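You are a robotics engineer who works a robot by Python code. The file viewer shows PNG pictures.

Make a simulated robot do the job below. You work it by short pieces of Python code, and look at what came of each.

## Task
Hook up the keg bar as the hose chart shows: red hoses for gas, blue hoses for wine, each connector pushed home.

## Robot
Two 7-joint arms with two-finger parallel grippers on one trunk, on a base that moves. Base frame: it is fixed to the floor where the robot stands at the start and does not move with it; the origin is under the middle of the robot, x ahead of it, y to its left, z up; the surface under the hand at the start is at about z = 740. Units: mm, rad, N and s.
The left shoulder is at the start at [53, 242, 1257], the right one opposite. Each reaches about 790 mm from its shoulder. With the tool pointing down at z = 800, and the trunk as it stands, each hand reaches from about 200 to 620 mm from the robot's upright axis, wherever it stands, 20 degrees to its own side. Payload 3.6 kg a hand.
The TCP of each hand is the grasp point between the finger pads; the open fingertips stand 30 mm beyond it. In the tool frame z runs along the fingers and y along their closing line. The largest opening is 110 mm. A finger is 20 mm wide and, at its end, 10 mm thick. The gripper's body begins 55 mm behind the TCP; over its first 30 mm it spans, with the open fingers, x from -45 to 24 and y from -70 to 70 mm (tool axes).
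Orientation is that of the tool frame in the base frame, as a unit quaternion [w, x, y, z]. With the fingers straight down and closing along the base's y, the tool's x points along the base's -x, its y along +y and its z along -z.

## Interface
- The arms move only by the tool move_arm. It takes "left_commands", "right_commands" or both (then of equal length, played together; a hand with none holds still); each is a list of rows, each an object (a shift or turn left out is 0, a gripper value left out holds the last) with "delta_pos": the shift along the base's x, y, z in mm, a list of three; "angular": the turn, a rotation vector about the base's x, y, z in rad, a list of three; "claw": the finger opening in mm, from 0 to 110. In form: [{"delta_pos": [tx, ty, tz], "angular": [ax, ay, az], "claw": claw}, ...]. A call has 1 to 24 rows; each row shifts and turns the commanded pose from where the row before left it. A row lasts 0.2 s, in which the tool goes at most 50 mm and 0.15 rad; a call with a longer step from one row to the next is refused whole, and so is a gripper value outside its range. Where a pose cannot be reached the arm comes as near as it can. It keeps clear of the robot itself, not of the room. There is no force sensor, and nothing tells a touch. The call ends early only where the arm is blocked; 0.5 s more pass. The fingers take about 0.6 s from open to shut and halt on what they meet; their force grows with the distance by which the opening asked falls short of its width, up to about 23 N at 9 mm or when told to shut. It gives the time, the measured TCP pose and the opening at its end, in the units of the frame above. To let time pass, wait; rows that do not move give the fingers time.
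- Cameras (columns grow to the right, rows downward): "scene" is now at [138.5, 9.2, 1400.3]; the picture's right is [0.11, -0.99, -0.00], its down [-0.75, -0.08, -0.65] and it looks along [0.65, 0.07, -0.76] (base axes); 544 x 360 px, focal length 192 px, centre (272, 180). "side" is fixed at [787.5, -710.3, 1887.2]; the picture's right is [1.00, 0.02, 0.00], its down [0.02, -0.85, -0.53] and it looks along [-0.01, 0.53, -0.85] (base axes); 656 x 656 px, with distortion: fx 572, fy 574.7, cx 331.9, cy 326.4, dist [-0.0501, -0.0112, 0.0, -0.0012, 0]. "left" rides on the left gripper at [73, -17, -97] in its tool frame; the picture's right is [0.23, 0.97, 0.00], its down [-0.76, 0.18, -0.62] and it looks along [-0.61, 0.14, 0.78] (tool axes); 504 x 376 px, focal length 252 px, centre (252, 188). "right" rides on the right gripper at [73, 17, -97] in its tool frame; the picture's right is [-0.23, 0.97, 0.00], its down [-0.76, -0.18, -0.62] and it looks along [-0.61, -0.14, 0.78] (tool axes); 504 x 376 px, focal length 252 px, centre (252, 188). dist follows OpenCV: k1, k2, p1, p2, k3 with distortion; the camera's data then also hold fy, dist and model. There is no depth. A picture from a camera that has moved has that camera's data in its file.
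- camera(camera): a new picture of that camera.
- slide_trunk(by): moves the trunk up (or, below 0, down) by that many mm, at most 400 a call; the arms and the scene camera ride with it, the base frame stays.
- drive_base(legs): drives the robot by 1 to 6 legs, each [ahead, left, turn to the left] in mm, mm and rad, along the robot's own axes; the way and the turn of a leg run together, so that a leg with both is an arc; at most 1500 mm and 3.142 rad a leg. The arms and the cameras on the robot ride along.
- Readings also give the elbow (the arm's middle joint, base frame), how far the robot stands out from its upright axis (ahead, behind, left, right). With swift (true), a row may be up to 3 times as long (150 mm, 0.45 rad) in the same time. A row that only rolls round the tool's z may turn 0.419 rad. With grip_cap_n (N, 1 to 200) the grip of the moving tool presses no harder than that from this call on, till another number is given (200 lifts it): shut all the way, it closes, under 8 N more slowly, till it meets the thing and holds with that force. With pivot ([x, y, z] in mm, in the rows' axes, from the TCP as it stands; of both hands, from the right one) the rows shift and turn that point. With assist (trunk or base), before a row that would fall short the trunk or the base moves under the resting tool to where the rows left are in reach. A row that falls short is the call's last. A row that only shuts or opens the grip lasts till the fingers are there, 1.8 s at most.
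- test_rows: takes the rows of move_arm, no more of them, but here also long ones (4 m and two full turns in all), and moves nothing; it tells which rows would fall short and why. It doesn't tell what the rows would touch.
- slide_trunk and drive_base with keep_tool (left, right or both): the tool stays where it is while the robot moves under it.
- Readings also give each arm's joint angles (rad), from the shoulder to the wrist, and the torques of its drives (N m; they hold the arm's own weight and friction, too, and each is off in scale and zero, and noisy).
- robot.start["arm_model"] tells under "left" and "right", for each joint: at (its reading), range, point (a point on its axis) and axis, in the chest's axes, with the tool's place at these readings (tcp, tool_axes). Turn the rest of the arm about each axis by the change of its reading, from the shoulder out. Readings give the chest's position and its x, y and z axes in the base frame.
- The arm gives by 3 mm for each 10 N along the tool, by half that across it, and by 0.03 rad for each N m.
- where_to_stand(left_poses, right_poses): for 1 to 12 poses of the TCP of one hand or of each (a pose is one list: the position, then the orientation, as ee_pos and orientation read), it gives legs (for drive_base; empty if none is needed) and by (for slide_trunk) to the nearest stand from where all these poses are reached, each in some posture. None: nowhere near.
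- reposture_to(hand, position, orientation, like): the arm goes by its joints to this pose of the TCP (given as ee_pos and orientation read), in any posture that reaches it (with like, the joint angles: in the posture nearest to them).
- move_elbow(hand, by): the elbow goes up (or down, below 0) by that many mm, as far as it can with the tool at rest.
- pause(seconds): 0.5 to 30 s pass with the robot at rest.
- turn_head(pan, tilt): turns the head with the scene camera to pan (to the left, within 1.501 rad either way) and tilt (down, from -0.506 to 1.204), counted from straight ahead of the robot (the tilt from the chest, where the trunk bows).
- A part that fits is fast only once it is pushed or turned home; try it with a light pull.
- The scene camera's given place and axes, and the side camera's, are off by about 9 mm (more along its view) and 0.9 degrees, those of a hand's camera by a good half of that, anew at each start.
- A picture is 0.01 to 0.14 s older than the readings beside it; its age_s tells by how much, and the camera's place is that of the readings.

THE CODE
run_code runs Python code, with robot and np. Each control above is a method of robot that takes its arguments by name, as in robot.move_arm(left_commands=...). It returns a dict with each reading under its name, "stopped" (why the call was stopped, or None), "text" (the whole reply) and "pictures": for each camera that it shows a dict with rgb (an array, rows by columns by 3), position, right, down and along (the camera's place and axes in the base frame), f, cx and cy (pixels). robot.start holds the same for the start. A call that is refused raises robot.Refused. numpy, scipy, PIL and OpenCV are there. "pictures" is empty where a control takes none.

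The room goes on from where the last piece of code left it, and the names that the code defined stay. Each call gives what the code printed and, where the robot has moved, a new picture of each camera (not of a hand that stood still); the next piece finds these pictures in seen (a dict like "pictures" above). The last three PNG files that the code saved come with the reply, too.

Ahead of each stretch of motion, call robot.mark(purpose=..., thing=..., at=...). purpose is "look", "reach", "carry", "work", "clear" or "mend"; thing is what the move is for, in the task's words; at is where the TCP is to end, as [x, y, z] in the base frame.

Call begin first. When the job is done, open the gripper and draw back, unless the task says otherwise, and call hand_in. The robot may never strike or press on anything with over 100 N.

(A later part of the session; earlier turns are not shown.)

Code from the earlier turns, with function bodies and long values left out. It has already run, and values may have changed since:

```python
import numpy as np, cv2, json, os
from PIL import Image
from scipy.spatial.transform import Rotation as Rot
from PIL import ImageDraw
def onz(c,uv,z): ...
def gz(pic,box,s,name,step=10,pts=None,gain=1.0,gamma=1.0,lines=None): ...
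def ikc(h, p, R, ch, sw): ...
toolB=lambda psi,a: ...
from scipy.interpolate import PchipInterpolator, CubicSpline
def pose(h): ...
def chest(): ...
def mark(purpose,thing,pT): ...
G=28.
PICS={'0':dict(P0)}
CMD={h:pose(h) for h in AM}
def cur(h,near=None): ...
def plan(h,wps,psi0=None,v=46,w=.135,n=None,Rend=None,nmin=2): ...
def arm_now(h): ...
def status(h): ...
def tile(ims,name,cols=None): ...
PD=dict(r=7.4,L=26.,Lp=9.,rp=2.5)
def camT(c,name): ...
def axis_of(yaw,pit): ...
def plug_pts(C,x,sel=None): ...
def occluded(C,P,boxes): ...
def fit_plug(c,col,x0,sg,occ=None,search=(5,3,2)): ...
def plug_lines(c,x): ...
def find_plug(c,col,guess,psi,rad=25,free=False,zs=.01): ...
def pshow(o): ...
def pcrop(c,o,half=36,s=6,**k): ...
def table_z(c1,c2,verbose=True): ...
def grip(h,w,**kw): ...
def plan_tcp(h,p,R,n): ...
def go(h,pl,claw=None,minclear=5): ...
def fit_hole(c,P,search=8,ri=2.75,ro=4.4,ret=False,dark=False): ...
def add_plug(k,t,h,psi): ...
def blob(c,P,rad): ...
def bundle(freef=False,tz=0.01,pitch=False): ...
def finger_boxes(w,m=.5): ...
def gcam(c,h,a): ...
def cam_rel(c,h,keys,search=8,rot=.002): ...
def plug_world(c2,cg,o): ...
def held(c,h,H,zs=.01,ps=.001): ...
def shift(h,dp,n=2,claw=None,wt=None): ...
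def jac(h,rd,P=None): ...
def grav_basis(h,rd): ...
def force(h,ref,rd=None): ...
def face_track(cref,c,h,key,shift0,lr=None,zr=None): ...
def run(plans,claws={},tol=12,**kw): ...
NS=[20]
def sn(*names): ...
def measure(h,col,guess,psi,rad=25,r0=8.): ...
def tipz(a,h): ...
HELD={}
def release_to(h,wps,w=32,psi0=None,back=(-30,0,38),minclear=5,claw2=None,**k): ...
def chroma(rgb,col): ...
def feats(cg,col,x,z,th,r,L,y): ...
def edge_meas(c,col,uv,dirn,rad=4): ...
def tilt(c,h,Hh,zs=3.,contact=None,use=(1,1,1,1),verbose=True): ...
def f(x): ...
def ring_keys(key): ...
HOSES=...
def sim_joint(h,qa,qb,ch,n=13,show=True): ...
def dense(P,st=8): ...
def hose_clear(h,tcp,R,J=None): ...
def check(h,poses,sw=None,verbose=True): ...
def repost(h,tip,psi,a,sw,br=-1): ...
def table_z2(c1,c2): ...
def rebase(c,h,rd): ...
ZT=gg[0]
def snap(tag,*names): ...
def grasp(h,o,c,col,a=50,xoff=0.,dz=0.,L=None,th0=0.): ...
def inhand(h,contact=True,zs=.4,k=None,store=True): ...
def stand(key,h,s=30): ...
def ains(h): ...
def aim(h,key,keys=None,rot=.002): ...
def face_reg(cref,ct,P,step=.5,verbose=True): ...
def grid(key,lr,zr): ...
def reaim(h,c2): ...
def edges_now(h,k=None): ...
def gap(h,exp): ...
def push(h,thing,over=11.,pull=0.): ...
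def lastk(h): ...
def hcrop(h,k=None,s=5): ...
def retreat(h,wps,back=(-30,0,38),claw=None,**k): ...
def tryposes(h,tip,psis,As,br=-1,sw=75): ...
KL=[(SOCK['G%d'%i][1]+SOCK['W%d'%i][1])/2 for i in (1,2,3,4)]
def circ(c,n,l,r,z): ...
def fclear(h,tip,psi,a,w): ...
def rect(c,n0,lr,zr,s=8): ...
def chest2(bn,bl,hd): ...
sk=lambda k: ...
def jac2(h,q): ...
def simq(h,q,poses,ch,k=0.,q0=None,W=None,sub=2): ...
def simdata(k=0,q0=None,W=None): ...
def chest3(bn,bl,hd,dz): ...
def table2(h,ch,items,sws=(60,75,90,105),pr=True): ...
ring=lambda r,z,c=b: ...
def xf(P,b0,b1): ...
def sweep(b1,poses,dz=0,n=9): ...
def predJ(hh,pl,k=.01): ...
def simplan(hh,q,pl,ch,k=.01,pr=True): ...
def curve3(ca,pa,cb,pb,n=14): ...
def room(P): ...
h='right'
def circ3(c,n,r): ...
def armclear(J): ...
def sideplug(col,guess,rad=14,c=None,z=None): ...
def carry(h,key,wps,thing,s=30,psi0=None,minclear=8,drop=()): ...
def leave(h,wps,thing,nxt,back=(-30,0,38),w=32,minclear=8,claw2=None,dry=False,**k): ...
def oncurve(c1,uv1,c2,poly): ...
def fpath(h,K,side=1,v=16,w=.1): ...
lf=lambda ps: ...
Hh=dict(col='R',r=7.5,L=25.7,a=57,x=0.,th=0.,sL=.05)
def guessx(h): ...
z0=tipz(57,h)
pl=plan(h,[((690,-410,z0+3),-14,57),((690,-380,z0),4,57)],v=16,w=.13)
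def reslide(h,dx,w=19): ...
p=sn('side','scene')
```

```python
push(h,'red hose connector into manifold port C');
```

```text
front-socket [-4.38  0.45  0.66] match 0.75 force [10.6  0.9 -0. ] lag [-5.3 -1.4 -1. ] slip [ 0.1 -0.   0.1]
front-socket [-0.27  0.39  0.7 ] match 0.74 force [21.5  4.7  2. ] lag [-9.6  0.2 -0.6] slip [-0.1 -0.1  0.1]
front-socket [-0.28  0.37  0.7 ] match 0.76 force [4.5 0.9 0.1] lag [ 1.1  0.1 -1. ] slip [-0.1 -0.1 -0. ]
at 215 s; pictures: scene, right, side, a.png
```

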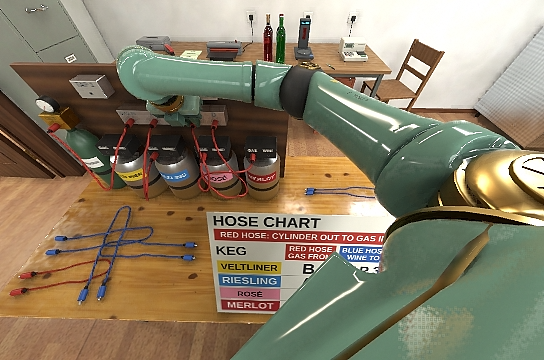

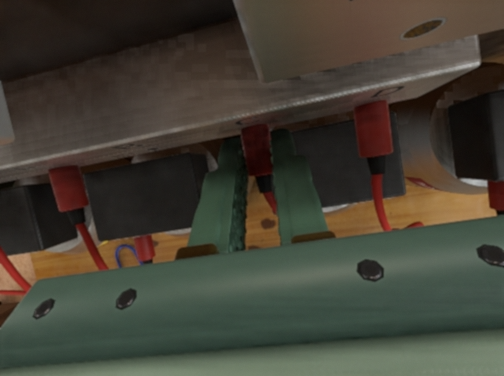

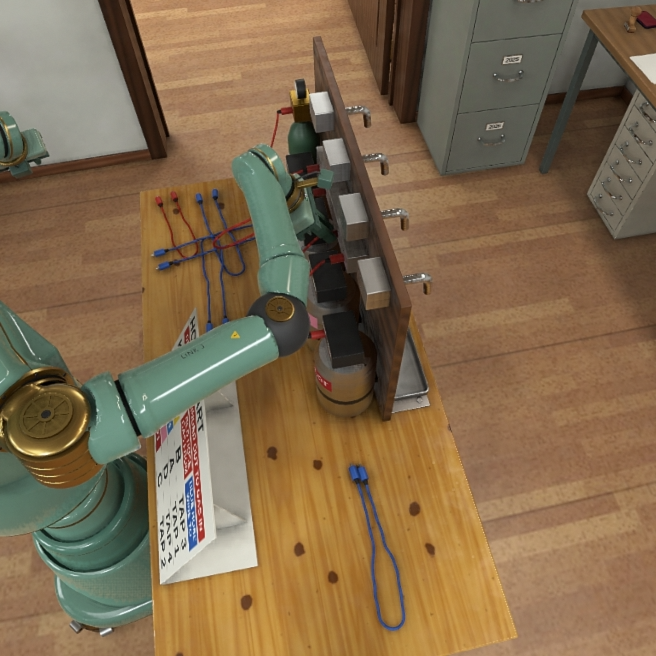

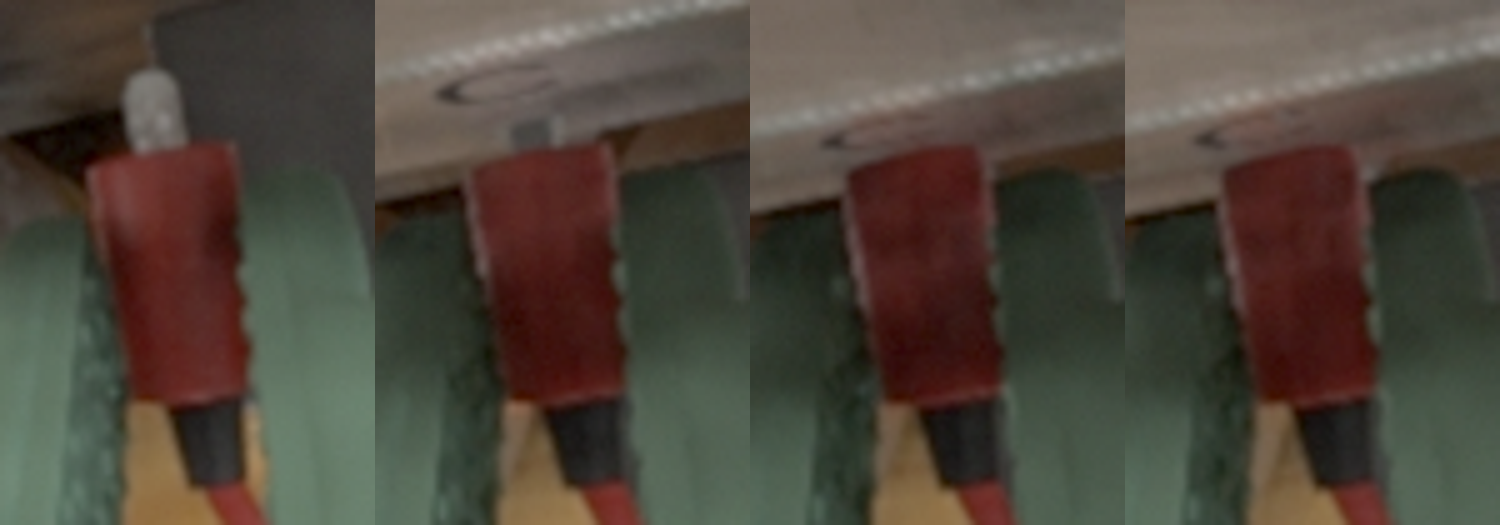

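```python
import time
def qm(a,b): return np.array([a[0]*b[0]-a[1]*b[1]-a[2]*b[2]-a[3]*b[3],a[0]*b[1]+a[1]*b[0]+a[2]*b[3]-a[3]*b[2],a[0]*b[2]-a[1]*b[3]+a[2]*b[0]+a[3]*b[1],a[0]*b[3]+a[1]*b[2]-a[2]*b[1]+a[3]*b[0]])
def qc(a): return np.array([a[0],-a[1],-a[2],-a[3]])
def cr(a,b): return np.array([a[1]*b[2]-a[2]*b[1],a[2]*b[0]-a[0]*b[2],a[0]*b[1]-a[1]*b[0]])
def qr(q,v): t=2*cr(q[1:],v);return v+q[0]*t+cr(q[1:],t)
def qyaw(psi,pit=0.):
    R=Rot.from_euler('z',psi)*Rot.from_euler('y',np.pi/2-pit);q=R.as_quat();return np.moveaxis(q[...,[3,0,1,2]],-1,0)
def resamp(P,n):
    P=np.array(P,float);s=np.r_[0,np.cumsum(np.linalg.norm(np.diff(P,axis=0),axis=1))];from scipy.interpolate import CubicSpline
    D=CubicSpline(s,P,bc_type='natural')(np.linspace(0,s[-1],400));s=np.r_[0,np.cumsum(np.linalg.norm(np.diff(D,axis=0),axis=1))]
    return np.array([np.interp(np.linspace(0,s[-1],n+1),s,D[:,i]) for i in range(P.shape[1])]).T,s[-1]
class Hose:
    """P: plan view polyline from the held hitch to the tail hitch; par: arrays EI,GJ(ratio),mp,mu,c0,c1 (end clamped?)"""
    def __init__(s,P,par,ds=21.):
        L=resamp(P,10)[1];n=int(round(L/ds));X,_=resamp(np.array(P)[:,:2],n);u=lambda d:d/np.linalg.norm(d)
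        X=np.vstack([X[0]+u(X[0]-X[1])*22,X,X[-1]+u(X[-1]-X[-2])*35])*1e-3;s.B=B=len(par['EI']);e=np.diff(X,axis=0);s.l=np.linalg.norm(e,axis=1);s.n=n;s.L=L
        s.r=np.full(n+3,.0028);s.r[[0,1,-1,-2]]=.0075;s.x=np.repeat(np.c_[X,ZT*1e-3+s.r].T[:,None],B,1).astype(np.float32)
        yaw=np.unwrap(np.arctan2(e[:,1],e[:,0]));s.yaw0=yaw[0];s.q=np.repeat(qyaw(yaw)[:,None],B,1).astype(np.float32);s.r0=qc(qm(qc(s.q[...,:-1]),s.q[...,1:]))
        s.m=np.full((B,n+3),.025*ds*1e-3,np.float32);s.m[:,-1]=par['mp']*.6;s.m[:,-2]+=par['mp']*.4
        k=np.repeat((par['EI']/(ds*1e-3))[:,None],n+1,1);k[:,0]*=np.where(par['c0'],1.5,1e-4);k[:,-1]*=np.where(par['c1'],1.5,1e-4)
        s.k=np.array([k,k,k*par['GJ'][:,None]],np.float32);s.mu=par['mu'][:,None].astype(np.float32);s.v=s.x*0;s.w=np.zeros((3,B,n+2),np.float32);s.l=s.l.astype(np.float32);s.r=s.r.astype(np.float32)
        s.J=np.maximum(1.2e-7,k[:,1:2]*2.6e-6).astype(np.float32)*np.r_[np.ones(n+1),2.5].astype(np.float32);s.key=None
    def move(s,keys,T=.2,dt=.001,gam=4.):
        """keys[i] = (n,l,z,psi deg) of the held body's centre, for all or for each of the batch"""
        keys=np.array(keys,float)
        if keys.ndim==2: keys=np.repeat(keys[:,None],s.B,1)
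        if s.key is None: s.key=keys[0];s.dy=np.round((s.yaw0-np.radians(keys[0,:,3])-np.pi)/2/np.pi)*2*np.pi+np.pi
        x,v,q,w=s.x,s.v,s.q,s.w;K=np.float32(85.);ns=int(round(T/dt));zt=np.float32(ZT*1e-3);im=(dt/s.m).astype(np.float32);iJ=dt/s.J;out=[]
        for key in keys:
            kk=s.key+(key-s.key)*(np.arange(1,ns+1)/ns)[:,None,None];ps=np.radians(kk[...,3]);X0=np.moveaxis(kk[...,:3],-1,0)*1e-3;X1=X0-.022*np.array([np.cos(ps),np.sin(ps),0*ps]);Q0=qyaw((ps+s.dy).ravel()).reshape(4,ns,s.B)
            for i in range(ns):
                x[:,:,0]=X0[:,i];x[:,:,1]=X1[:,i];q[:,:,0]=Q0[:,i]
                t=np.array([2*(q[1]*q[3]+q[0]*q[2]),2*(q[2]*q[3]-q[0]*q[1]),1-2*(q[1]**2+q[2]**2)])*s.l
                f=K*(x[...,1:]-x[...,:-1]-t);tq=cr(t,f);f+=np.float32(.02)*(v[...,1:]-v[...,:-1]);f[...,0]=0
                dv=qm(s.r0,qm(qc(q[...,:-1]),q[...,1:]));tw=qr(q[...,1:],s.k*dv[1:]*(2*np.sign(dv[0])))
                tq[...,:-1]+=tw;tq[...,1:]-=tw;w+=tq*iJ;w*=np.float32(.97)
                v[...,:-1]+=f*im[:,:-1];v[...,1:]-=f*im[:,1:];v[2]-=np.float32(9.81*dt);v*=np.float32(1-gam*dt);v[...,:2]=0
                on=(x[1]<.406)&(x[1]>-.851)&(x[0]>.318)&(x[0]<.957)&(x[2]>zt-.01)
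                dn=np.maximum((zt+s.r-x[2])*np.float32(.5/dt)-v[2],0)*on;v[2]+=dn;v[:2]*=np.maximum(1-s.mu*dn/(np.hypot(v[0],v[1])+1e-7),0)
                if i%2==0:
                    kl=np.clip(np.round((x[1]-.136)/.15),-3,1);c0=np.where(kl>0,.779,.755);c1=.136+.15*kl;a,b=x[0]-c0,x[1]-c1;d=np.hypot(a,b)+1e-9
                    pen=np.maximum(np.where(kl>0,.04,.06)+s.r-d,0)*(x[2]<.935);nv=(v[0]*a+v[1]*b)/d;p_=np.maximum(np.minimum(pen*100,.3)-nv,0)*(pen>0)/d;v[0]+=p_*a;v[1]+=p_*b
                    hit=(x[0]>.819-s.r)&(x[0]<.835)&(x[1]>-.396)&(x[2]<1.17);v[0]=np.where(hit,np.minimum(v[0],-.02),v[0])
                    dc=(x[0]-.333)*.864-(x[2]-.742)*.503;hit=(dc<s.r+.003)&(dc>-.015)&(x[1]<-.21)&(x[1]>-.634)&(x[2]<1.006);p_=np.maximum(.02-(v[0]*.864-v[2]*.503),0)*hit;v[0]+=p_*.864;v[2]-=p_*.503
                x+=v*np.float32(dt);hw=w*np.float32(.5*dt);q+=np.concatenate([-(hw*q[1:]).sum(0)[None],q[0]*hw+cr(hw,q[1:])]);q/=np.sqrt((q*q).sum(0))
            s.key=key;out.append(x.copy())
        return np.array(out)
    def pts(s): return np.moveaxis(s.x,0,-1)*1e3
    def tail(s):
        P=s.pts();d=P[:,-1]-P[:,-2];return np.c_[P[:,-2]+d*.63,np.degrees(np.arctan2(d[:,1],d[:,0])),np.degrees(np.arcsin(d[:,2]/np.linalg.norm(d,axis=1)))]
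def keys_of(start,wps,v=46,w=7.7):
    K=np.array([start]+list(wps),float);d=np.maximum(np.linalg.norm(np.diff(K[:,:3],axis=0),axis=1)/v,np.abs(np.diff(K[:,3]))/w)+1e-3;t=np.r_[0,np.cumsum(d)]
    return PchipInterpolator(t,K)(np.linspace(0,t[-1],int(np.ceil(t[-1]))+2))
cs0=camT(PICS['0']['side'],'side');tr=lambda pts:np.array([onz(cs0,uv,ZT+4)[:2] for uv in pts])
SH={'R5':tr([(314,525.7),(346.7,521),(363.3,515.7),(386.7,510.7),(403.3,508.7),(415,514.3),(418.7,523.3),(410,532.7),(386.7,540),(366.7,540.3),(346.7,543.3),(316.7,548)]),
 'R4':tr([(347.5,459.5),(375,451),(406,441),(428,432.5),(434.4,422),(425,413),(406,415),(387.5,422),(362.5,432.5),(340.6,439.4)])}
par=dict(EI=np.array([2e-4,4e-4,8e-4,16e-4]),GJ=np.full(4,.8),mp=np.full(4,.008),mu=np.full(4,.6),c0=np.ones(4,bool),c1=np.zeros(4,bool))
H5=Hose(SH['R5'],par);print(H5.L,H5.n);t0=time.time()
k1=keys_of((614,-579,749,-184),[(590,-570,810,-183),(598,-540,920,-145),(648,-485,1000,-80),(672,-395,1020,-28)]);H5.move(k1);H5.move([k1[-1]]*3);print(time.time()-t0);print(H5.tail().round());print(H5.pts()[:,H5.n//2+1].round())
```

```text
431.22148249818906 21
4.272977828979492
[[ 607. -611.  749. -127.   -0.]
 [ 608. -569.  749.  -95.   -0.]
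 [ 629. -468.  749.  -86.   -0.]
 [ 636. -373.  761.  -69.  -61.]]
[[ 563. -404.  837.]
 [ 531. -378.  855.]
 [ 504. -337.  886.]
 [ 483. -313.  927.]]
at 215 s; pictures: none, as the robot has not moved
```

```python
rng=np.random.default_rng(1);B=120
par=dict(EI=np.exp(rng.uniform(np.log(3e-4),np.log(1.5e-3),B)),GJ=rng.uniform(.3,1.2,B),mp=np.exp(rng.uniform(np.log(.003),np.log(.014),B)),mu=rng.uniform(.15,.9,B),c0=np.arange(B)%4!=3,c1=np.arange(B)%4>=2)
def hold(k,n=3): return [k[-1]]*n
def runR5(par):
    H=Hose(SH['R5'],par);o=[]
    H.move(k1);H.move(hold(k1));o.append((H.tail(),H.pts()))
    k=keys_of(k1[-1],[(662,-315,990,-5),(677,-290,958,0)])[1:];H.move(k);H.move(hold(k));o.append((H.tail(),H.pts()))
    k=keys_of(k[-1],[(707,-290,958,0)],v=7)[1:];H.move(k);H.move(hold(k,5));o.append((H.tail(),H.pts()));return o
def runR4(par):
    H=Hose(SH['R4'],par);o=[]
    k=keys_of((707,-468,749,-180),[(690,-480,820,-181),(660,-515,915,-132),(662,-475,975,-68),(668,-360,990,-22)]);H.move(k);H.move(hold(k));o.append((H.tail(),H.pts()))
    k=keys_of(k[-1],[(635,-260,1010,-5),(632,-165,1000,2),(677,-140,958,0)])[1:];H.move(k);H.move(hold(k));o.append((H.tail(),H.pts()))
    k=keys_of(k[-1],[(707,-140,958,0)],v=7)[1:];H.move(k);H.move(hold(k,5));o.append((H.tail(),H.pts()));return o
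t0=time.time();o5=runR5(par);print(time.time()-t0);o4=runR4(par);print(time.time()-t0)
def score(o5,o4):
    e5=sum(np.linalg.norm(o[0][:,:2]-t,axis=1) for o,t in zip(o5,[(645,-465),(654,-410),(718,-380)]))/3
    e4=sum(np.linalg.norm(o[0][:,:2]-t,axis=1) for o,t in zip(o4[1:],[(513,-335),(582,-342)]))/2;return e5,e4
e5,e4=score(o5,o4)
for e,nm in((e5,'R5'),(e4,'R4'),(e4+e5,'both')):
    print(nm)
    for i in np.argsort(e)[:6]: print(' %.0f %.0f'%(e5[i],e4[i]),'EI %.1e GJ %.2f mp %.1f mu %.2f'%(par['EI'][i],par['GJ'][i],par['mp'][i]*1e3,par['mu'][i]),int(par['c0'][i]),int(par['c1'][i]),[o[0][i,[0,1,3]].round().astype(int).tolist() for o in o5+o4])
```

```text
17.315109968185425
33.09227204322815
R5
 26 34 EI 3.7e-04 GJ 0.84 mp 3.1 mu 0.24 1 0 [[661, -457, -103], [665, -408, -101], [674, -403, -124], [504, -420, 37], [546, -337, -94], [548, -334, -102]]
 29 45 EI 5.5e-04 GJ 0.91 mp 10.4 mu 0.15 1 1 [[647, -465, -62], [649, -418, -60], [651, -417, -70], [455, -413, -132], [506, -323, -103], [509, -322, -113]]
 32 35 EI 5.1e-04 GJ 1.17 mp 5.8 mu 0.30 1 0 [[655, -446, -93], [651, -404, -87], [655, -402, -102], [530, -417, 32], [546, -346, -99], [548, -343, -104]]
 38 43 EI 7.2e-04 GJ 0.57 mp 3.5 mu 0.44 1 1 [[644, -441, -55], [642, -406, -55], [644, -405, -65], [475, -423, -115], [557, -313, -82], [559, -313, -92]]
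 39 38 EI 6.3e-04 GJ 0.51 mp 3.6 mu 0.35 1 1 [[638, -459, -62], [639, -422, -60], [641, -422, -70], [474, -432, -118], [549, -320, -87], [551, -320, -97]]
 40 35 EI 5.9e-04 GJ 1.06 mp 7.8 mu 0.22 1 0 [[654, -432, -89], [649, -390, -91], [654, -386, -110], [534, -429, 36], [554, -334, -101], [554, -334, -103]]
R4
 26 34 EI 3.7e-04 GJ 0.84 mp 3.1 mu 0.24 1 0 [[661, -457, -103], [665, -408, -101], [674, -403, -124], [504, -420, 37], [546, -337, -94], [548, -334, -102]]
 32 35 EI 5.1e-04 GJ 1.17 mp 5.8 mu 0.30 1 0 [[655, -446, -93], [651, -404, -87], [655, -402, -102], [530, -417, 32], [546, -346, -99], [548, -343, -104]]
 63 35 EI 8.5e-04 GJ 0.49 mp 7.1 mu 0.46 1 1 [[623, -472, -66], [620, -445, -65], [622, -445, -74], [473, -425, -113], [521, -330, -93], [523, -330, -102]]
 40 35 EI 5.9e-04 GJ 1.06 mp 7.8 mu 0.22 1 0 [[654, -432, -89], [649, -390, -91], [654, -386, -110], [534, -429, 36], [554, -334, -101], [554, -334, -103]]
 73 35 EI 6.8e-04 GJ 0.58 mp 10.4 mu 0.31 1 0 [[622, -487, -89], [619, -459, -85], [619, -459, -86], [543, -447, 21], [557, -345, -97], [557, -345, -97]]
 68 36 EI 5.9e-04 GJ 0.63 mp 4.5 mu 0.65 1 0 [[626, -481, -92], [624, -458, -86], [624, -458, -86], [542, -428, 16], [558, -349, -94], [558, -349, -94]]
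both
 26 34 EI 3.7e-04 GJ 0.84 mp 3.1 mu 0.24 1 0 [[661, -457, -103], [665, -408, -101], [674, -403, -124], [504, -420, 37], [546, -337, -94], [548, -334, -102]]
 32 35 EI 5.1e-04 GJ 1.17 mp 5.8 mu 0.30 1 0 [[655, -446, -93], [651, -404, -87], [655, -402, -102], [530, -417, 32], [546, -346, -99], [548, -343, -104]]
 29 45 EI 5.5e-04 GJ 0.91 mp 10.4 mu 0.15 1 1 [[647, -465, -62], [649, -418, -60], [651, -417, -70], [455, -413, -132], [506, -323, -103], [509, -322, -113]]
 40 35 EI 5.9e-04 GJ 1.06 mp 7.8 mu 0.22 1 0 [[654, -432, -89], [649, -390, -91], [654, -386, -110], [534, -429, 36], [554, -334, -101], [554, -334, -103]]
 39 38 EI 6.3e-04 GJ 0.51 mp 3.6 mu 0.35 1 1 [[638, -459, -62], [639, -422, -60], [641, -422, -70], [474, -432, -118], [549, -320, -87], [551, -320, -97]]
 38 43 EI 7.2e-04 GJ 0.57 mp 3.5 mu 0.44 1 1 [[644, -441, -55], [642, -406, -55], [644, -405, -65], [475, -423, -115], [557, -313, -82], [559, -313, -92]]
at 215 s; pictures: none, as the robot has not moved
```

```python
def move(s,keys,T=.2,dt=.001,gam=4.):
    keys=np.array(keys,float)
    if keys.ndim==2: keys=np.repeat(keys[:,None],s.B,1)
    if s.key is None: s.key=keys[0];s.dy=np.round((s.yaw0-np.radians(keys[0,:,3])-np.pi)/2/np.pi)*2*np.pi+np.pi
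    x,v,q,w=s.x,s.v,s.q,s.w;K=np.float32(85.);ns=int(round(T/dt));zt=np.float32(ZT*1e-3);im=(dt/s.m).astype(np.float32);iJ=dt/s.J;out=[];roll=s.roll[:,None].astype(np.float32)
    for key in keys:
        kk=s.key+(key-s.key)*(np.arange(1,ns+1)/ns)[:,None,None];ps=np.radians(kk[...,3]);X0=np.moveaxis(kk[...,:3],-1,0)*1e-3;X1=X0-.022*np.array([np.cos(ps),np.sin(ps),0*ps]);Q0=qyaw((ps+s.dy).ravel()).reshape(4,ns,s.B)
        for i in range(ns):
            x[:,:,0]=X0[:,i];x[:,:,1]=X1[:,i];q[:,:,0]=Q0[:,i]
            t=np.array([2*(q[1]*q[3]+q[0]*q[2]),2*(q[2]*q[3]-q[0]*q[1]),1-2*(q[1]**2+q[2]**2)])*s.l
            f=K*(x[...,1:]-x[...,:-1]-t);tq=cr(t,f);f+=np.float32(.02)*(v[...,1:]-v[...,:-1]);f[...,0]=0
            dv=qm(s.r0,qm(qc(q[...,:-1]),q[...,1:]));tw=qr(q[...,1:],s.k*dv[1:]*(2*np.sign(dv[0])))
            tq[...,:-1]+=tw;tq[...,1:]-=tw;w+=tq*iJ;w*=np.float32(.97)
            v[...,:-1]+=f*im[:,:-1];v[...,1:]-=f*im[:,1:];v[2]-=np.float32(9.81*dt);v*=np.float32(1-gam*dt);v[...,:2]=0
            on=(x[1]<.406)&(x[1]>-.851)&(x[0]>.318)&(x[0]<.957)&(x[2]>zt-.01)
            dn=np.maximum((zt+s.r-x[2])*np.float32(.5/dt)-v[2],0)*on;v[2]+=dn;lim=s.mu*dn
            v[:2,:,:-2]*=np.maximum(1-lim[:,:-2]/(np.hypot(v[0,:,:-2],v[1,:,:-2])+1e-7),0)
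            u=t[:2,:,-1:]/(np.hypot(t[0,:,-1:],t[1,:,-1:])+1e-6);vt=v[:2,:,-2:];la=lim[:,-2:]
            da=np.clip(vt[0]*u[0]+vt[1]*u[1],-la,la);db=np.clip(vt[1]*u[0]-vt[0]*u[1],-la*roll,la*roll);vt[0]-=da*u[0]-db*u[1];vt[1]-=da*u[1]+db*u[0]
            if i%2==0:
                kl=np.clip(np.round((x[1]-.136)/.15),-3,1);c0=np.where(kl>0,.779,.755);c1=.136+.15*kl;a,b=x[0]-c0,x[1]-c1;d=np.hypot(a,b)+1e-9
                pen=np.maximum(np.where(kl>0,.04,.06)+s.r-d,0)*(x[2]<.935);nv=(v[0]*a+v[1]*b)/d;p_=np.maximum(np.minimum(pen*100,.3)-nv,0)*(pen>0)/d;v[0]+=p_*a;v[1]+=p_*b
                hit=(x[0]>.819-s.r)&(x[0]<.835)&(x[1]>-.396)&(x[2]<1.17);v[0]=np.where(hit,np.minimum(v[0],-.02),v[0])
                dc=(x[0]-.333)*.864-(x[2]-.742)*.503;hit=(dc<s.r+.003)&(dc>-.015)&(x[1]<-.21)&(x[1]>-.634)&(x[2]<1.006);p_=np.maximum(.02-(v[0]*.864-v[2]*.503),0)*hit;v[0]+=p_*.864;v[2]-=p_*.503
            x+=v*np.float32(dt);hw=w*np.float32(.5*dt);q+=np.concatenate([-(hw*q[1:]).sum(0)[None],q[0]*hw+cr(hw,q[1:])]);q/=np.sqrt((q*q).sum(0))
        s.key=key;out.append(x.copy())
    return np.array(out)
Hose.move=move;_hi=Hose.__init__
def _init(s,P,par,ds=21.): _hi(s,P,par,ds);s.roll=par['roll']
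Hose.__init__=_init
B=150
par=dict(EI=np.exp(rng.uniform(np.log(2.5e-4),np.log(1.1e-3),B)),GJ=rng.uniform(.4,1.6,B),mp=np.exp(rng.uniform(np.log(.002),np.log(.012),B)),mu=rng.uniform(.15,.8,B),roll=np.exp(rng.uniform(np.log(.02),0,B)),c0=np.ones(B,bool),c1=np.arange(B)%3==2)
o5=runR5(par);o4=runR4(par);e5,e4=score(o5,o4)
for e,nm in((e4+e5,'both'),):
    for i in np.argsort(e)[:14]: print(' %.0f %.0f'%(e5[i],e4[i]),'EI %.1e GJ %.2f mp %.1f mu %.2f roll %.2f'%(par['EI'][i],par['GJ'][i],par['mp'][i]*1e3,par['mu'][i],par['roll'][i]),int(par['c1'][i]),[o[0][i,[0,1,3]].round().astype(int).tolist() for o in o5+o4])
i=np.argsort(e4+e5)[0];print(o5[2][1][i,1::2].round())
```

```text
32 36 EI 4.6e-04 GJ 0.92 mp 2.0 mu 0.55 roll 0.04 0 [[645, -446, -109], [652, -417, -104], [659, -420, -119], [429, -368, -42], [580, -347, -99], [582, -347, -109]]
 31 39 EI 4.0e-04 GJ 1.37 mp 2.3 mu 0.57 roll 0.04 0 [[647, -460, -109], [652, -422, -102], [656, -423, -119], [455, -414, -35], [572, -355, -99], [574, -356, -107]]
 34 37 EI 6.1e-04 GJ 1.52 mp 7.8 mu 0.39 roll 0.51 0 [[656, -444, -89], [648, -405, -83], [652, -405, -98], [526, -430, 22], [544, -354, -98], [546, -354, -105]]
 35 39 EI 5.4e-04 GJ 0.76 mp 4.7 mu 0.33 roll 0.13 0 [[643, -452, -95], [645, -418, -104], [648, -419, -120], [595, -462, -80], [580, -330, -109], [582, -331, -117]]
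 38 36 EI 6.2e-04 GJ 0.86 mp 5.8 mu 0.46 roll 0.74 0 [[646, -457, -91], [642, -425, -84], [644, -425, -93], [512, -415, 32], [536, -348, -106], [536, -348, -107]]
 36 42 EI 6.0e-04 GJ 0.59 mp 4.6 mu 0.32 roll 0.77 0 [[647, -444, -91], [644, -411, -89], [648, -412, -109], [553, -431, 142], [567, -317, -108], [569, -318, -118]]
 30 48 EI 4.2e-04 GJ 1.50 mp 4.1 mu 0.42 roll 0.22 0 [[662, -460, -97], [660, -416, -95], [663, -416, -110], [541, -418, 78], [582, -317, -89], [589, -319, -122]]
 36 45 EI 5.3e-04 GJ 0.87 mp 3.6 mu 0.35 roll 0.15 0 [[656, -433, -94], [658, -395, -105], [662, -397, -124], [568, -460, -27], [585, -325, -111], [587, -326, -120]]
 48 34 EI 4.8e-04 GJ 0.95 mp 2.1 mu 0.41 roll 0.44 0 [[677, -413, -91], [674, -373, -101], [679, -375, -123], [550, -440, 99], [543, -333, -114], [545, -331, -119]]
 51 35 EI 1.0e-03 GJ 1.20 mp 11.1 mu 0.44 roll 0.40 0 [[643, -422, -79], [634, -390, -86], [637, -390, -100], [563, -431, -142], [553, -332, -107], [555, -333, -114]]
 50 37 EI 3.8e-04 GJ 1.35 mp 11.7 mu 0.18 roll 0.68 0 [[650, -494, -105], [653, -441, -95], [653, -441, -95], [519, -370, 47], [531, -348, -106], [531, -348, -106]]
 51 38 EI 9.8e-04 GJ 1.51 mp 9.7 mu 0.58 roll 0.03 0 [[642, -424, -82], [634, -389, -87], [638, -389, -105], [605, -428, -48], [582, -335, -94], [585, -336, -107]]
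 42 47 EI 6.1e-04 GJ 1.12 mp 6.7 mu 0.29 roll 0.64 0 [[661, -426, -88], [655, -386, -88], [659, -387, -107], [538, -421, 87], [533, -307, -145], [533, -307, -145]]
 54 37 EI 5.6e-04 GJ 0.62 mp 2.9 mu 0.73 roll 0.13 0 [[631, -468, -95], [632, -444, -98], [634, -445, -110], [596, -458, -86], [582, -336, -104], [584, -336, -112]]
[[ 685. -290.  958.]
 [ 647. -290.  942.]
 [ 614. -295.  914.]
 [ 585. -299.  884.]
 [ 553. -299.  856.]
 [ 530. -283.  828.]
 [ 555. -271.  806.]
 [ 589. -289.  793.]
 [ 615. -320.  784.]
 [ 638. -351.  770.]
 [ 660. -384.  756.]
 [ 653. -431.  749.]]
at 215 s; pictures: none, as the robot has not moved
```

```python
best=np.argsort(e4+e5)[:8];ENS={k:np.tile(par[k][best],3) for k in par};ENS['mu']=np.tile(np.array([.5,.12,.39,.2,.46,.1,.3,.25]),3);ENS['mp']=np.maximum(ENS['mp'],.003)
ENS['c0']=np.repeat([True,False,True],8);ENS['c1']=np.repeat([False,True,True],8)
cs=camT(sn('side')['side'],'side');trc=lambda pts:np.array([onz(cs,uv,ZT+4)[:2] for uv in pts])
zp=lambda pts:[(200+u/3.2,350+v/3.2) for u,v in pts]
SH['B4']=trc(zp([(507,432),(525,490),(548,590),(556,640),(553,690),(561,770),(578,860),(600,888),(630,890),(651,860),(645,780),(630,700),(612,660),(590,620),(560,520),(533,432)]))
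print(resamp(SH['B4'],10)[1],SH['B4'][[0,7,-1]].round())
def trial(P,cands,ens=ENS,name='a.png',T=.2,v=46):
    """cands: lists of waypoints (n,l,z,psi), first = start, last = seated"""
    ks=[np.vstack([keys_of(c[0],c[1:-1],v=v),[c[-2]]*2,keys_of(c[-2],c[-1:],v=9)[1:],[c[-1]]*6]) for c in cands];N=max(map(len,ks));ks=[np.vstack([k,[k[-1]]*(N-len(k))]) for k in ks]
    E=len(ens['EI']);H=Hose(P,{k:np.tile(x,len(cands)) for k,x in ens.items()});tr_=H.move(np.repeat(np.stack(ks,1),E,1),T=T)*1e3;Pt=H.pts();Tl=H.tail();ims=[]
    for j,c in enumerate(cands):
        sc=.5;im=Image.new('RGB',(int(1400*sc),int(720*sc)),'white');d=ImageDraw.Draw(im);U=lambda p:((480-p[1])*sc,(1000-p[0])*sc)
        d.rectangle([*U((957,406)),*U((318,-851))],outline='brown');d.rectangle([*U((520,-210)),*U((333,-634))],outline='gray');d.line([U((819,380)),U((819,-396))],fill='black',width=3)
        for l,r_ in [(l,60) for l in KL]+[(281,40)]: n_=755 if r_==60 else 779;d.ellipse([*U((n_+r_,l+r_)),*U((n_-r_,l-r_))],outline='black')
        d.line([U(p) for p in ks[j]],fill='orange');d.line([U(p) for p in P],fill='cyan')
        for i in range(j*E,j*E+E):
            col='red' if not ens['c1'][i%E] else ('blue' if not ens['c0'][i%E] else 'green');d.line([U(p) for p in Pt[i]],fill=col);d.line([U(p) for p in Pt[i,-2:]],fill='black',width=3)
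        d.text((5,5),'cand %d rows %d'%(j,len(ks[j])),fill='black');ims.append(im)
        t=Tl[j*E:j*E+E];print(j,'tail n %s l %s psi %s'%tuple(np.percentile(t[:,k],[10,50,90]).round() for k in(0,1,3)),'min z',tr_[:,2,j*E:j*E+E].min().round())
    W_,H_=ims[0].size;o=Image.new('RGB',(W_*2,H_*((len(ims)+1)//2)),'white')
    for j,im in enumerate(ims): o.paste(im,(j%2*W_,j//2*H_))
    o.save(name);return H
s0=(725,-491,749,100);e1,e2=(677,-338,958,0),(707,-338,958,0)
H=trial(SH['B4'],[[s0,(715,-485,830,90),(680,-400,960,30),e1,e2],
 [s0,(700,-500,800,95),(600,-520,900,50),(620,-420,980,10),e1,e2],
 [s0,(730,-560,880,80),(750,-700,1120,30),(750,-720,1270,0),(700,-520,1100,0),e1,e2],
 [s0,(730,-560,880,80),(740,-680,1080,30),(720,-600,1100,0),e1,e2]])
```

```text
558.6020918364046 [[ 738. -521.]
 [ 732. -784.]
 [ 754. -525.]]
Traceback (most recent call last):
  File "code142", line 25, in <module>
    H=trial(SH['B4'],[[s0,(715,-485,830,90),(680,-400,960,30),e1,e2],
  File "code142", line 10, in trial
    ks=[np.vstack([keys_of(c[0],c[1:-1],v=v),[c[-2]]*2,keys_of(c[-2],c[-1:],v=9)[1:],[c[-1]]*6]) for c in cands];N=max(map(len,ks));ks=[np.vstack([k,[k[-1]]*(N-len(k))]) for k in ks]
                                                                                                                                        ~~~~~~~~~^^^^^^^^^^^^^^^^^^^^^^^^
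ValueError: all the input array dimensions except for the concatenation axis must match exactly, but along dimension 1, the array at index 0 has size 4 and the array at index 1 has size 0
at 215 s; pictures: none, as the robot has not moved
```

```python
def trial(P,cands,ens=ENS,name='a.png',T=.2,v=46):
    ks=[np.vstack([keys_of(c[0],c[1:-1],v=v),[c[-2]]*2,keys_of(c[-2],c[-1:],v=9)[1:],[c[-1]]*6]) for c in cands];n0=list(map(len,ks));N=max(n0);ks=[k[np.minimum(np.arange(N),len(k)-1)] for k in ks]
    E=len(ens['EI']);H=Hose(P,{k:np.tile(x,len(cands)) for k,x in ens.items()});tr_=H.move(np.repeat(np.stack(ks,1),E,1),T=T)*1e3;Pt=H.pts();Tl=H.tail();ims=[]
    for j,c in enumerate(cands):
        sc=.6;im=Image.new('RGB',(int(1400*sc),int(720*sc)),'white');d=ImageDraw.Draw(im);U=lambda p:((480-p[1])*sc,(1000-p[0])*sc)
        d.rectangle([*U((957,406)),*U((318,-851))],outline='brown');d.rectangle([*U((520,-210)),*U((333,-634))],outline='gray');d.line([U((819,380)),U((819,-396))],fill='black',width=3)
        for l,r_ in [(l,60) for l in KL]+[(281,40)]: n_=755 if r_==60 else 779;d.ellipse([*U((n_+r_,l+r_)),*U((n_-r_,l-r_))],outline='black')
        d.line([U(p) for p in ks[j]],fill='orange');d.line([U(p) for p in P],fill='cyan')
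        for i in range(j*E,j*E+E):
            col='red' if not ens['c1'][i%E] else ('blue' if not ens['c0'][i%E] else 'green');d.line([U(p) for p in Pt[i]],fill=col);d.line([U(p) for p in Pt[i,-2:]],fill='black',width=3)
        d.text((5,5),'cand %d rows %d'%(j,n0[j]-12),fill='black');ims.append(im)
        t=Tl[j*E:j*E+E];print(j,'tail n %s l %s psi %s'%tuple(np.percentile(t[:,k],[10,50,90]).round() for k in(0,1,3)),'min z',tr_[:,2,j*E:j*E+E].min().round())
    W_,H_=ims[0].size;o=Image.new('RGB',(W_*2,H_*((len(ims)+1)//2)),'white')
    for j,im in enumerate(ims): o.paste(im,(j%2*W_,j//2*H_))
    o.save(name);return H
s0=(736,-500,749,100);e1,e2=(677,-338,958,0),(707,-338,958,0)
H=trial(SH['B4'],[[s0,(715,-485,830,90),(680,-400,960,30),e1,e2],
 [s0,(700,-500,800,95),(600,-520,900,50),(620,-420,980,10),e1,e2],
 [s0,(730,-560,880,80),(750,-700,1120,30),(750,-720,1270,0),(700,-520,1100,0),e1,e2],
 [s0,(730,-560,880,80),(740,-680,1080,30),(720,-600,1100,0),e1,e2]])
```

```text
0 tail n [730. 775. 799.] l [-466. -433. -370.] psi [-30.   3.  68.] min z 744.0
1 tail n [692. 736. 780.] l [-518. -490. -441.] psi [-50. -25.  54.] min z 744.0
2 tail n [666. 711. 831.] l [-647. -537. -380.] psi [-73. -56.   5.] min z 744.0
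3 tail n [702. 741. 807.] l [-502. -487. -372.] psi [-42.   4.  23.] min z 744.0
at 215 s; pictures: a.png
```

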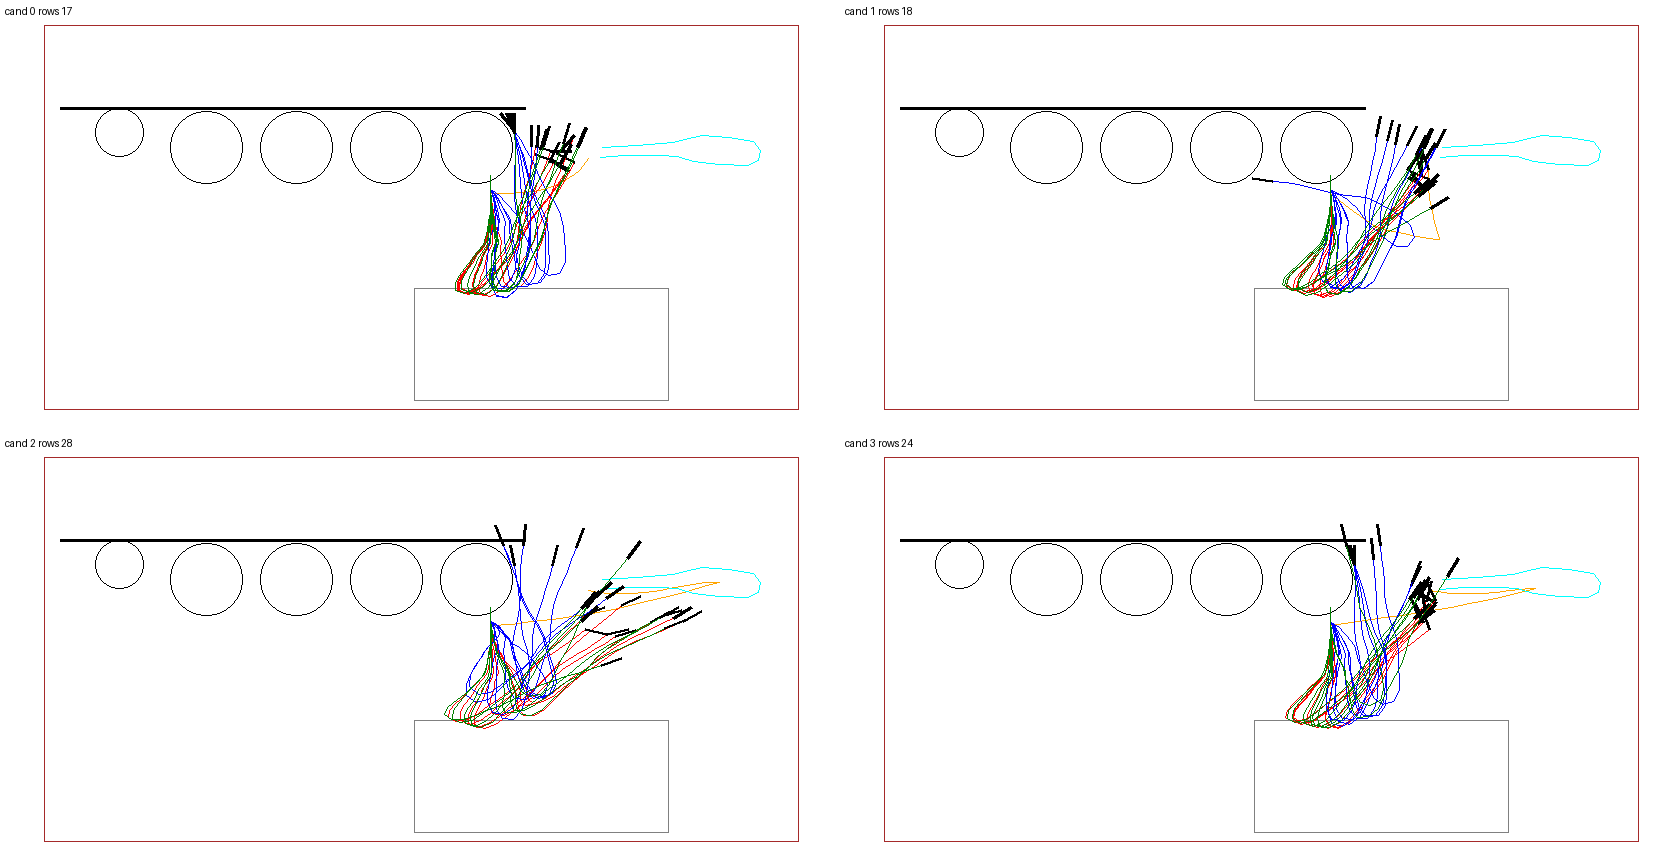

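```python
C=[[s0,(700,-500,790,97),(590,-510,860,75),(600,-450,960,25),e1,e2],
 [s0,(690,-520,790,97),(585,-570,870,70),(600,-500,980,25),e1,e2],
 [s0,(700,-510,800,95),(590,-560,930,60),(610,-520,1060,15),(650,-400,1020,0),e1,e2],
 [s0,(700,-490,780,100),(580,-470,820,90),(590,-420,940,35),e1,e2]]
H=trial(SH['B4'],C)
```

```text
0 tail n [702. 738. 781.] l [-508. -489. -434.] psi [-47. -25.  58.] min z 744.0
1 tail n [684. 737. 782.] l [-525. -492. -443.] psi [-41. -27.  39.] min z 744.0
2 tail n [689. 740. 799.] l [-518. -489. -419.] psi [-45. -16.  20.] min z 744.0
3 tail n [708. 737. 783.] l [-502. -478. -412.] psi [-42. -22.  66.] min z 744.0
at 215 s; pictures: a.png
```

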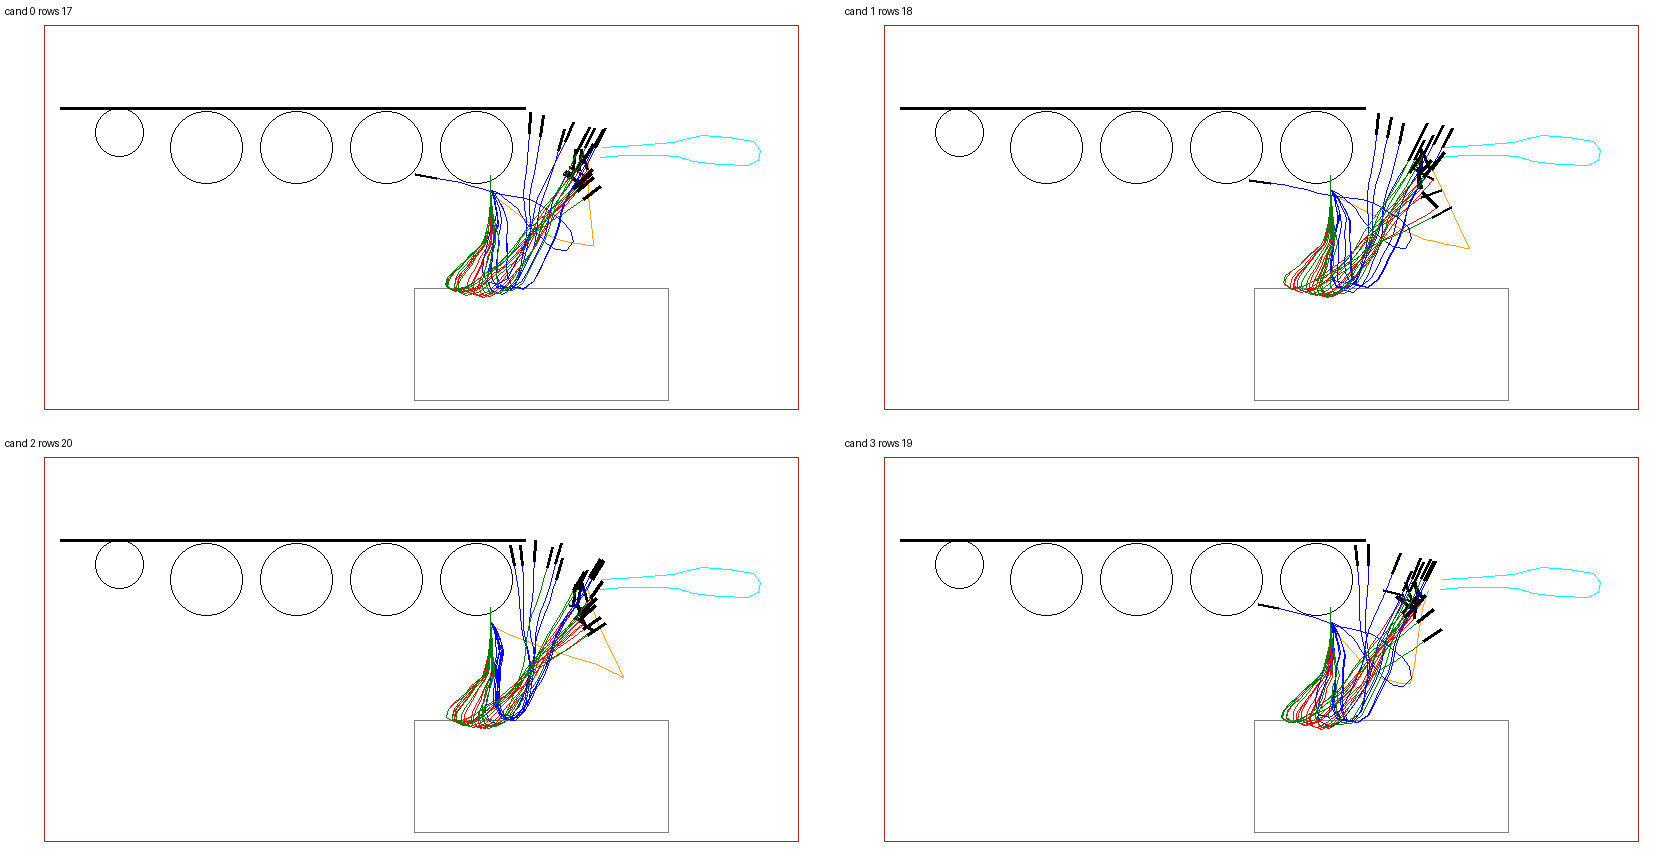

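```python
C=[[s0,(700,-510,790,97),(625,-510,860,85),(630,-430,920,60),(660,-370,955,25),e1,e2],
 [s0,(690,-520,785,100),(590,-540,830,95),(600,-450,890,75),(650,-375,945,35),e1,e2]]
H=trial(SH['B4'],C)
HOSES['C']=np.array([[744,-119,1036],[700,-135,1000],[650,-170,960],[600,-190,920],[590,-160,930],[620,-180,965],[660,-260,955],[685,-290,958]],float)
for wps in ([((700,-260,1075),0,57),((730,-420,1010),15,60),((745,-520,880),65,60),((742,-540,790),98,57)],[((695,-330,1060),-22,56),((680,-470,990),-68,57),((700,-560,900),-160,57),((742,-545,790),-262,57)]):
    pl=leave(h,wps,'','',dry=True)
```

```text
0 tail n [722. 769. 798.] l [-515. -467. -422.] psi [-28. -15.  31.] min z 744.0
1 tail n [726. 758. 783.] l [-524. -478. -408.] psi [-56. -26.  42.] min z 744.0
right 21 rows; clear ((38, 'grip-tap3'), 0) hose ((50, 'grip-C'), 2) | right hand would fall short: row 15 (row 15: joint 7 at its end (1 is at the shoulder); short by 4.0 mm and 0.035 rad; another posture of the arm reaches the last pose; with assist the robot looks for a place from which the rows are in reach)
sim sw [99 98 96 94 93 94 95 94 90 83 78 73 68 64 61 58 57 54 52 50 49] margin -1.80 row 20 joint 7 arm (85, 'pillar') all (38, 'grip-tap3') hose (38, 'grip-C')
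right 39 rows; clear ((35, 'fore-panel'), 19) hose ((46, 'grip-C'), 2) | every row is in reach
sim sw [99 98 95 91 88 86 84 82 81 80 79 78 78 77 76 76 75 74 74 73 72 71 70 69 68 66 65 64 62 61 59 57 56 54 52 50 49 47 47] margin -0.02 row 38 joint 5 arm (28, 'panel') all (35, 'fore-panel') hose (38, 'grip-C')
at 215 s; pictures: scene, side, a.png
```

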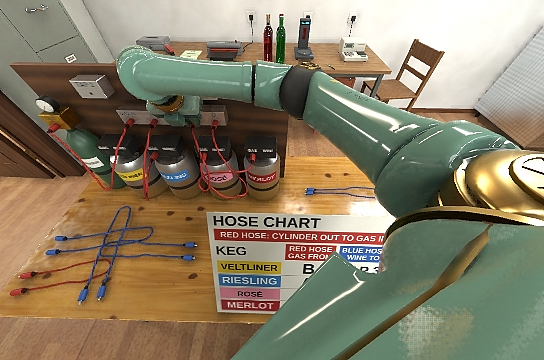

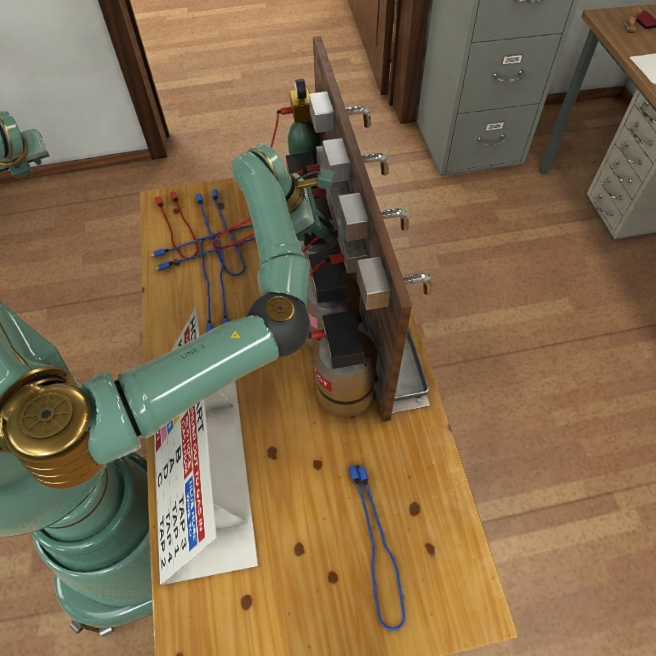

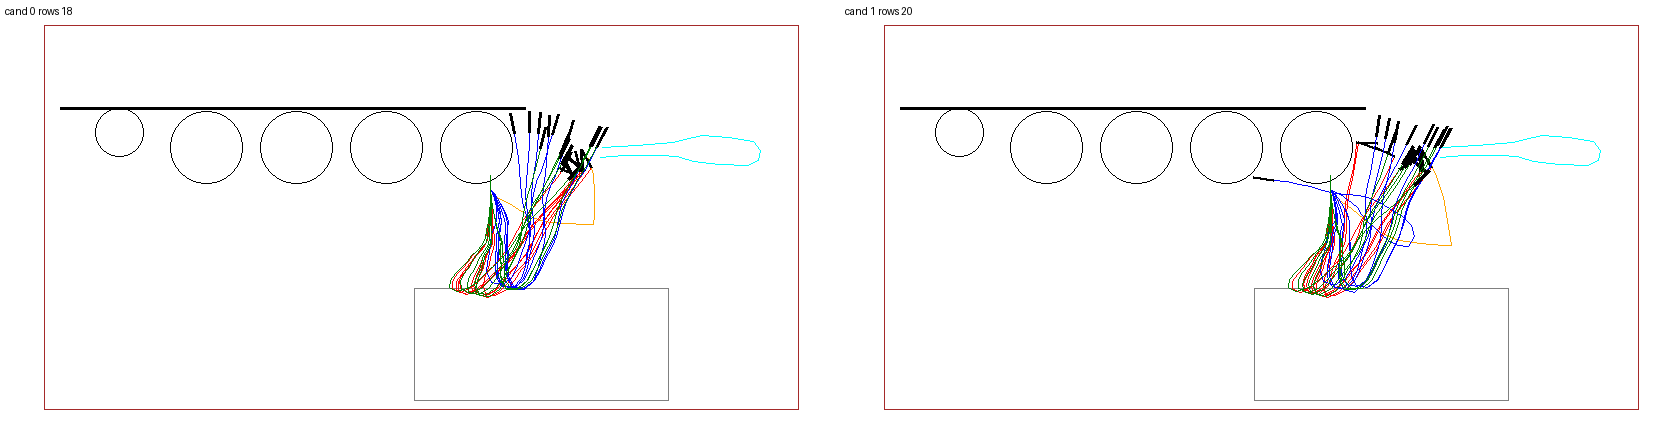

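```python
wps=[((700,-260,1075),0,57),((730,-420,1010),15,60),((738,-515,880),58,60)]
pl=leave(h,wps,'','',dry=True);qs,Js=simplan(h,arm_now(h)[0],pl,chest(),pr=False);print(qs[-1].round(2))
R=toolB(98,57);tg=np.array([746,-540,790])-G*R[:,2]
for sw in(55,65,75):
    qq=[x for x in ikc(h,tg,R,chest(),sw) if x[0][5]>0][0];print(sw,qq[0].round(2),qq[1].round(2),sim_joint(h,qs[-1],qq[0],chest(),show=False))
qq=[x for x in ikc(h,tg,R,chest(),65) if x[0][5]>0][0][0]
sv=CMD[h];CMD[h]=(np.array([736,-500,749])-G*R[:,2],R)
pl2=plan(h,[((695,-515,790),98,57),((615,-520,845),88,60),((628,-435,910),62,64),((662,-372,955),25,62),((677,-338,958),0,57)],psi0=98);q2,J2=simplan(h,qq,pl2,chest());print(q2[::2].round(2));CMD[h]=sv
```

```text
right 16 rows; clear ((38, 'grip-plugC'), 0) hose ((49, 'grip-C'), 2) | every row is in reach
sim sw [99 98 96 94 93 94 95 95 91 84 77 72 67 62 59 58] margin -0.03 row 15 joint 7 arm (84, 'pillar') all (38, 'grip-plugC') hose (38, 'grip-C')
[ 0.9   1.77 -1.48  1.99  1.52 -0.43 -3.03]
55 [ 0.35  1.47 -1.02  1.37 -0.88  0.84 -2.  ] 1.0 (74, 'grip-table')
65 [-0.13  1.39 -0.4   1.37 -1.12  0.93 -1.91] 1.02 (61, 'grip-panel')
75 [-0.26  1.28 -0.14  1.37 -1.35  1.04 -1.85] 0.9 (31, 'grip-panel')
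sim sw [69 56 37 31 31 33 37 41 45 49 51 52 50 49 46 44 43] margin 0.04 row 9 joint 4 arm (71, 'chart') all (33, 'grip-plugG4') hose (18, 'grip-C')
[[-0.06  1.31 -0.47  1.44 -1.25  0.84 -1.75]
 [-0.28  1.73 -0.65  1.83 -0.39  0.36 -2.05]
 [ 0.04  1.92 -1.01  2.21  0.05 -0.   -2.09]
 [-0.21  2.02 -0.61  2.39  0.39 -0.35 -1.8 ]
 [-0.34  2.04 -0.29  2.46  0.7  -0.66 -1.55]
 [-0.48  2.07  0.    2.47  0.92 -0.91 -1.26]
 [-0.65  2.2   0.25  2.43  1.08 -1.1  -0.89]
 [-0.77  2.38  0.38  2.36  1.23 -1.24 -0.51]
 [-0.82  2.51  0.43  2.3   1.34 -1.3  -0.31]]
at 215 s; pictures: scene, side
```

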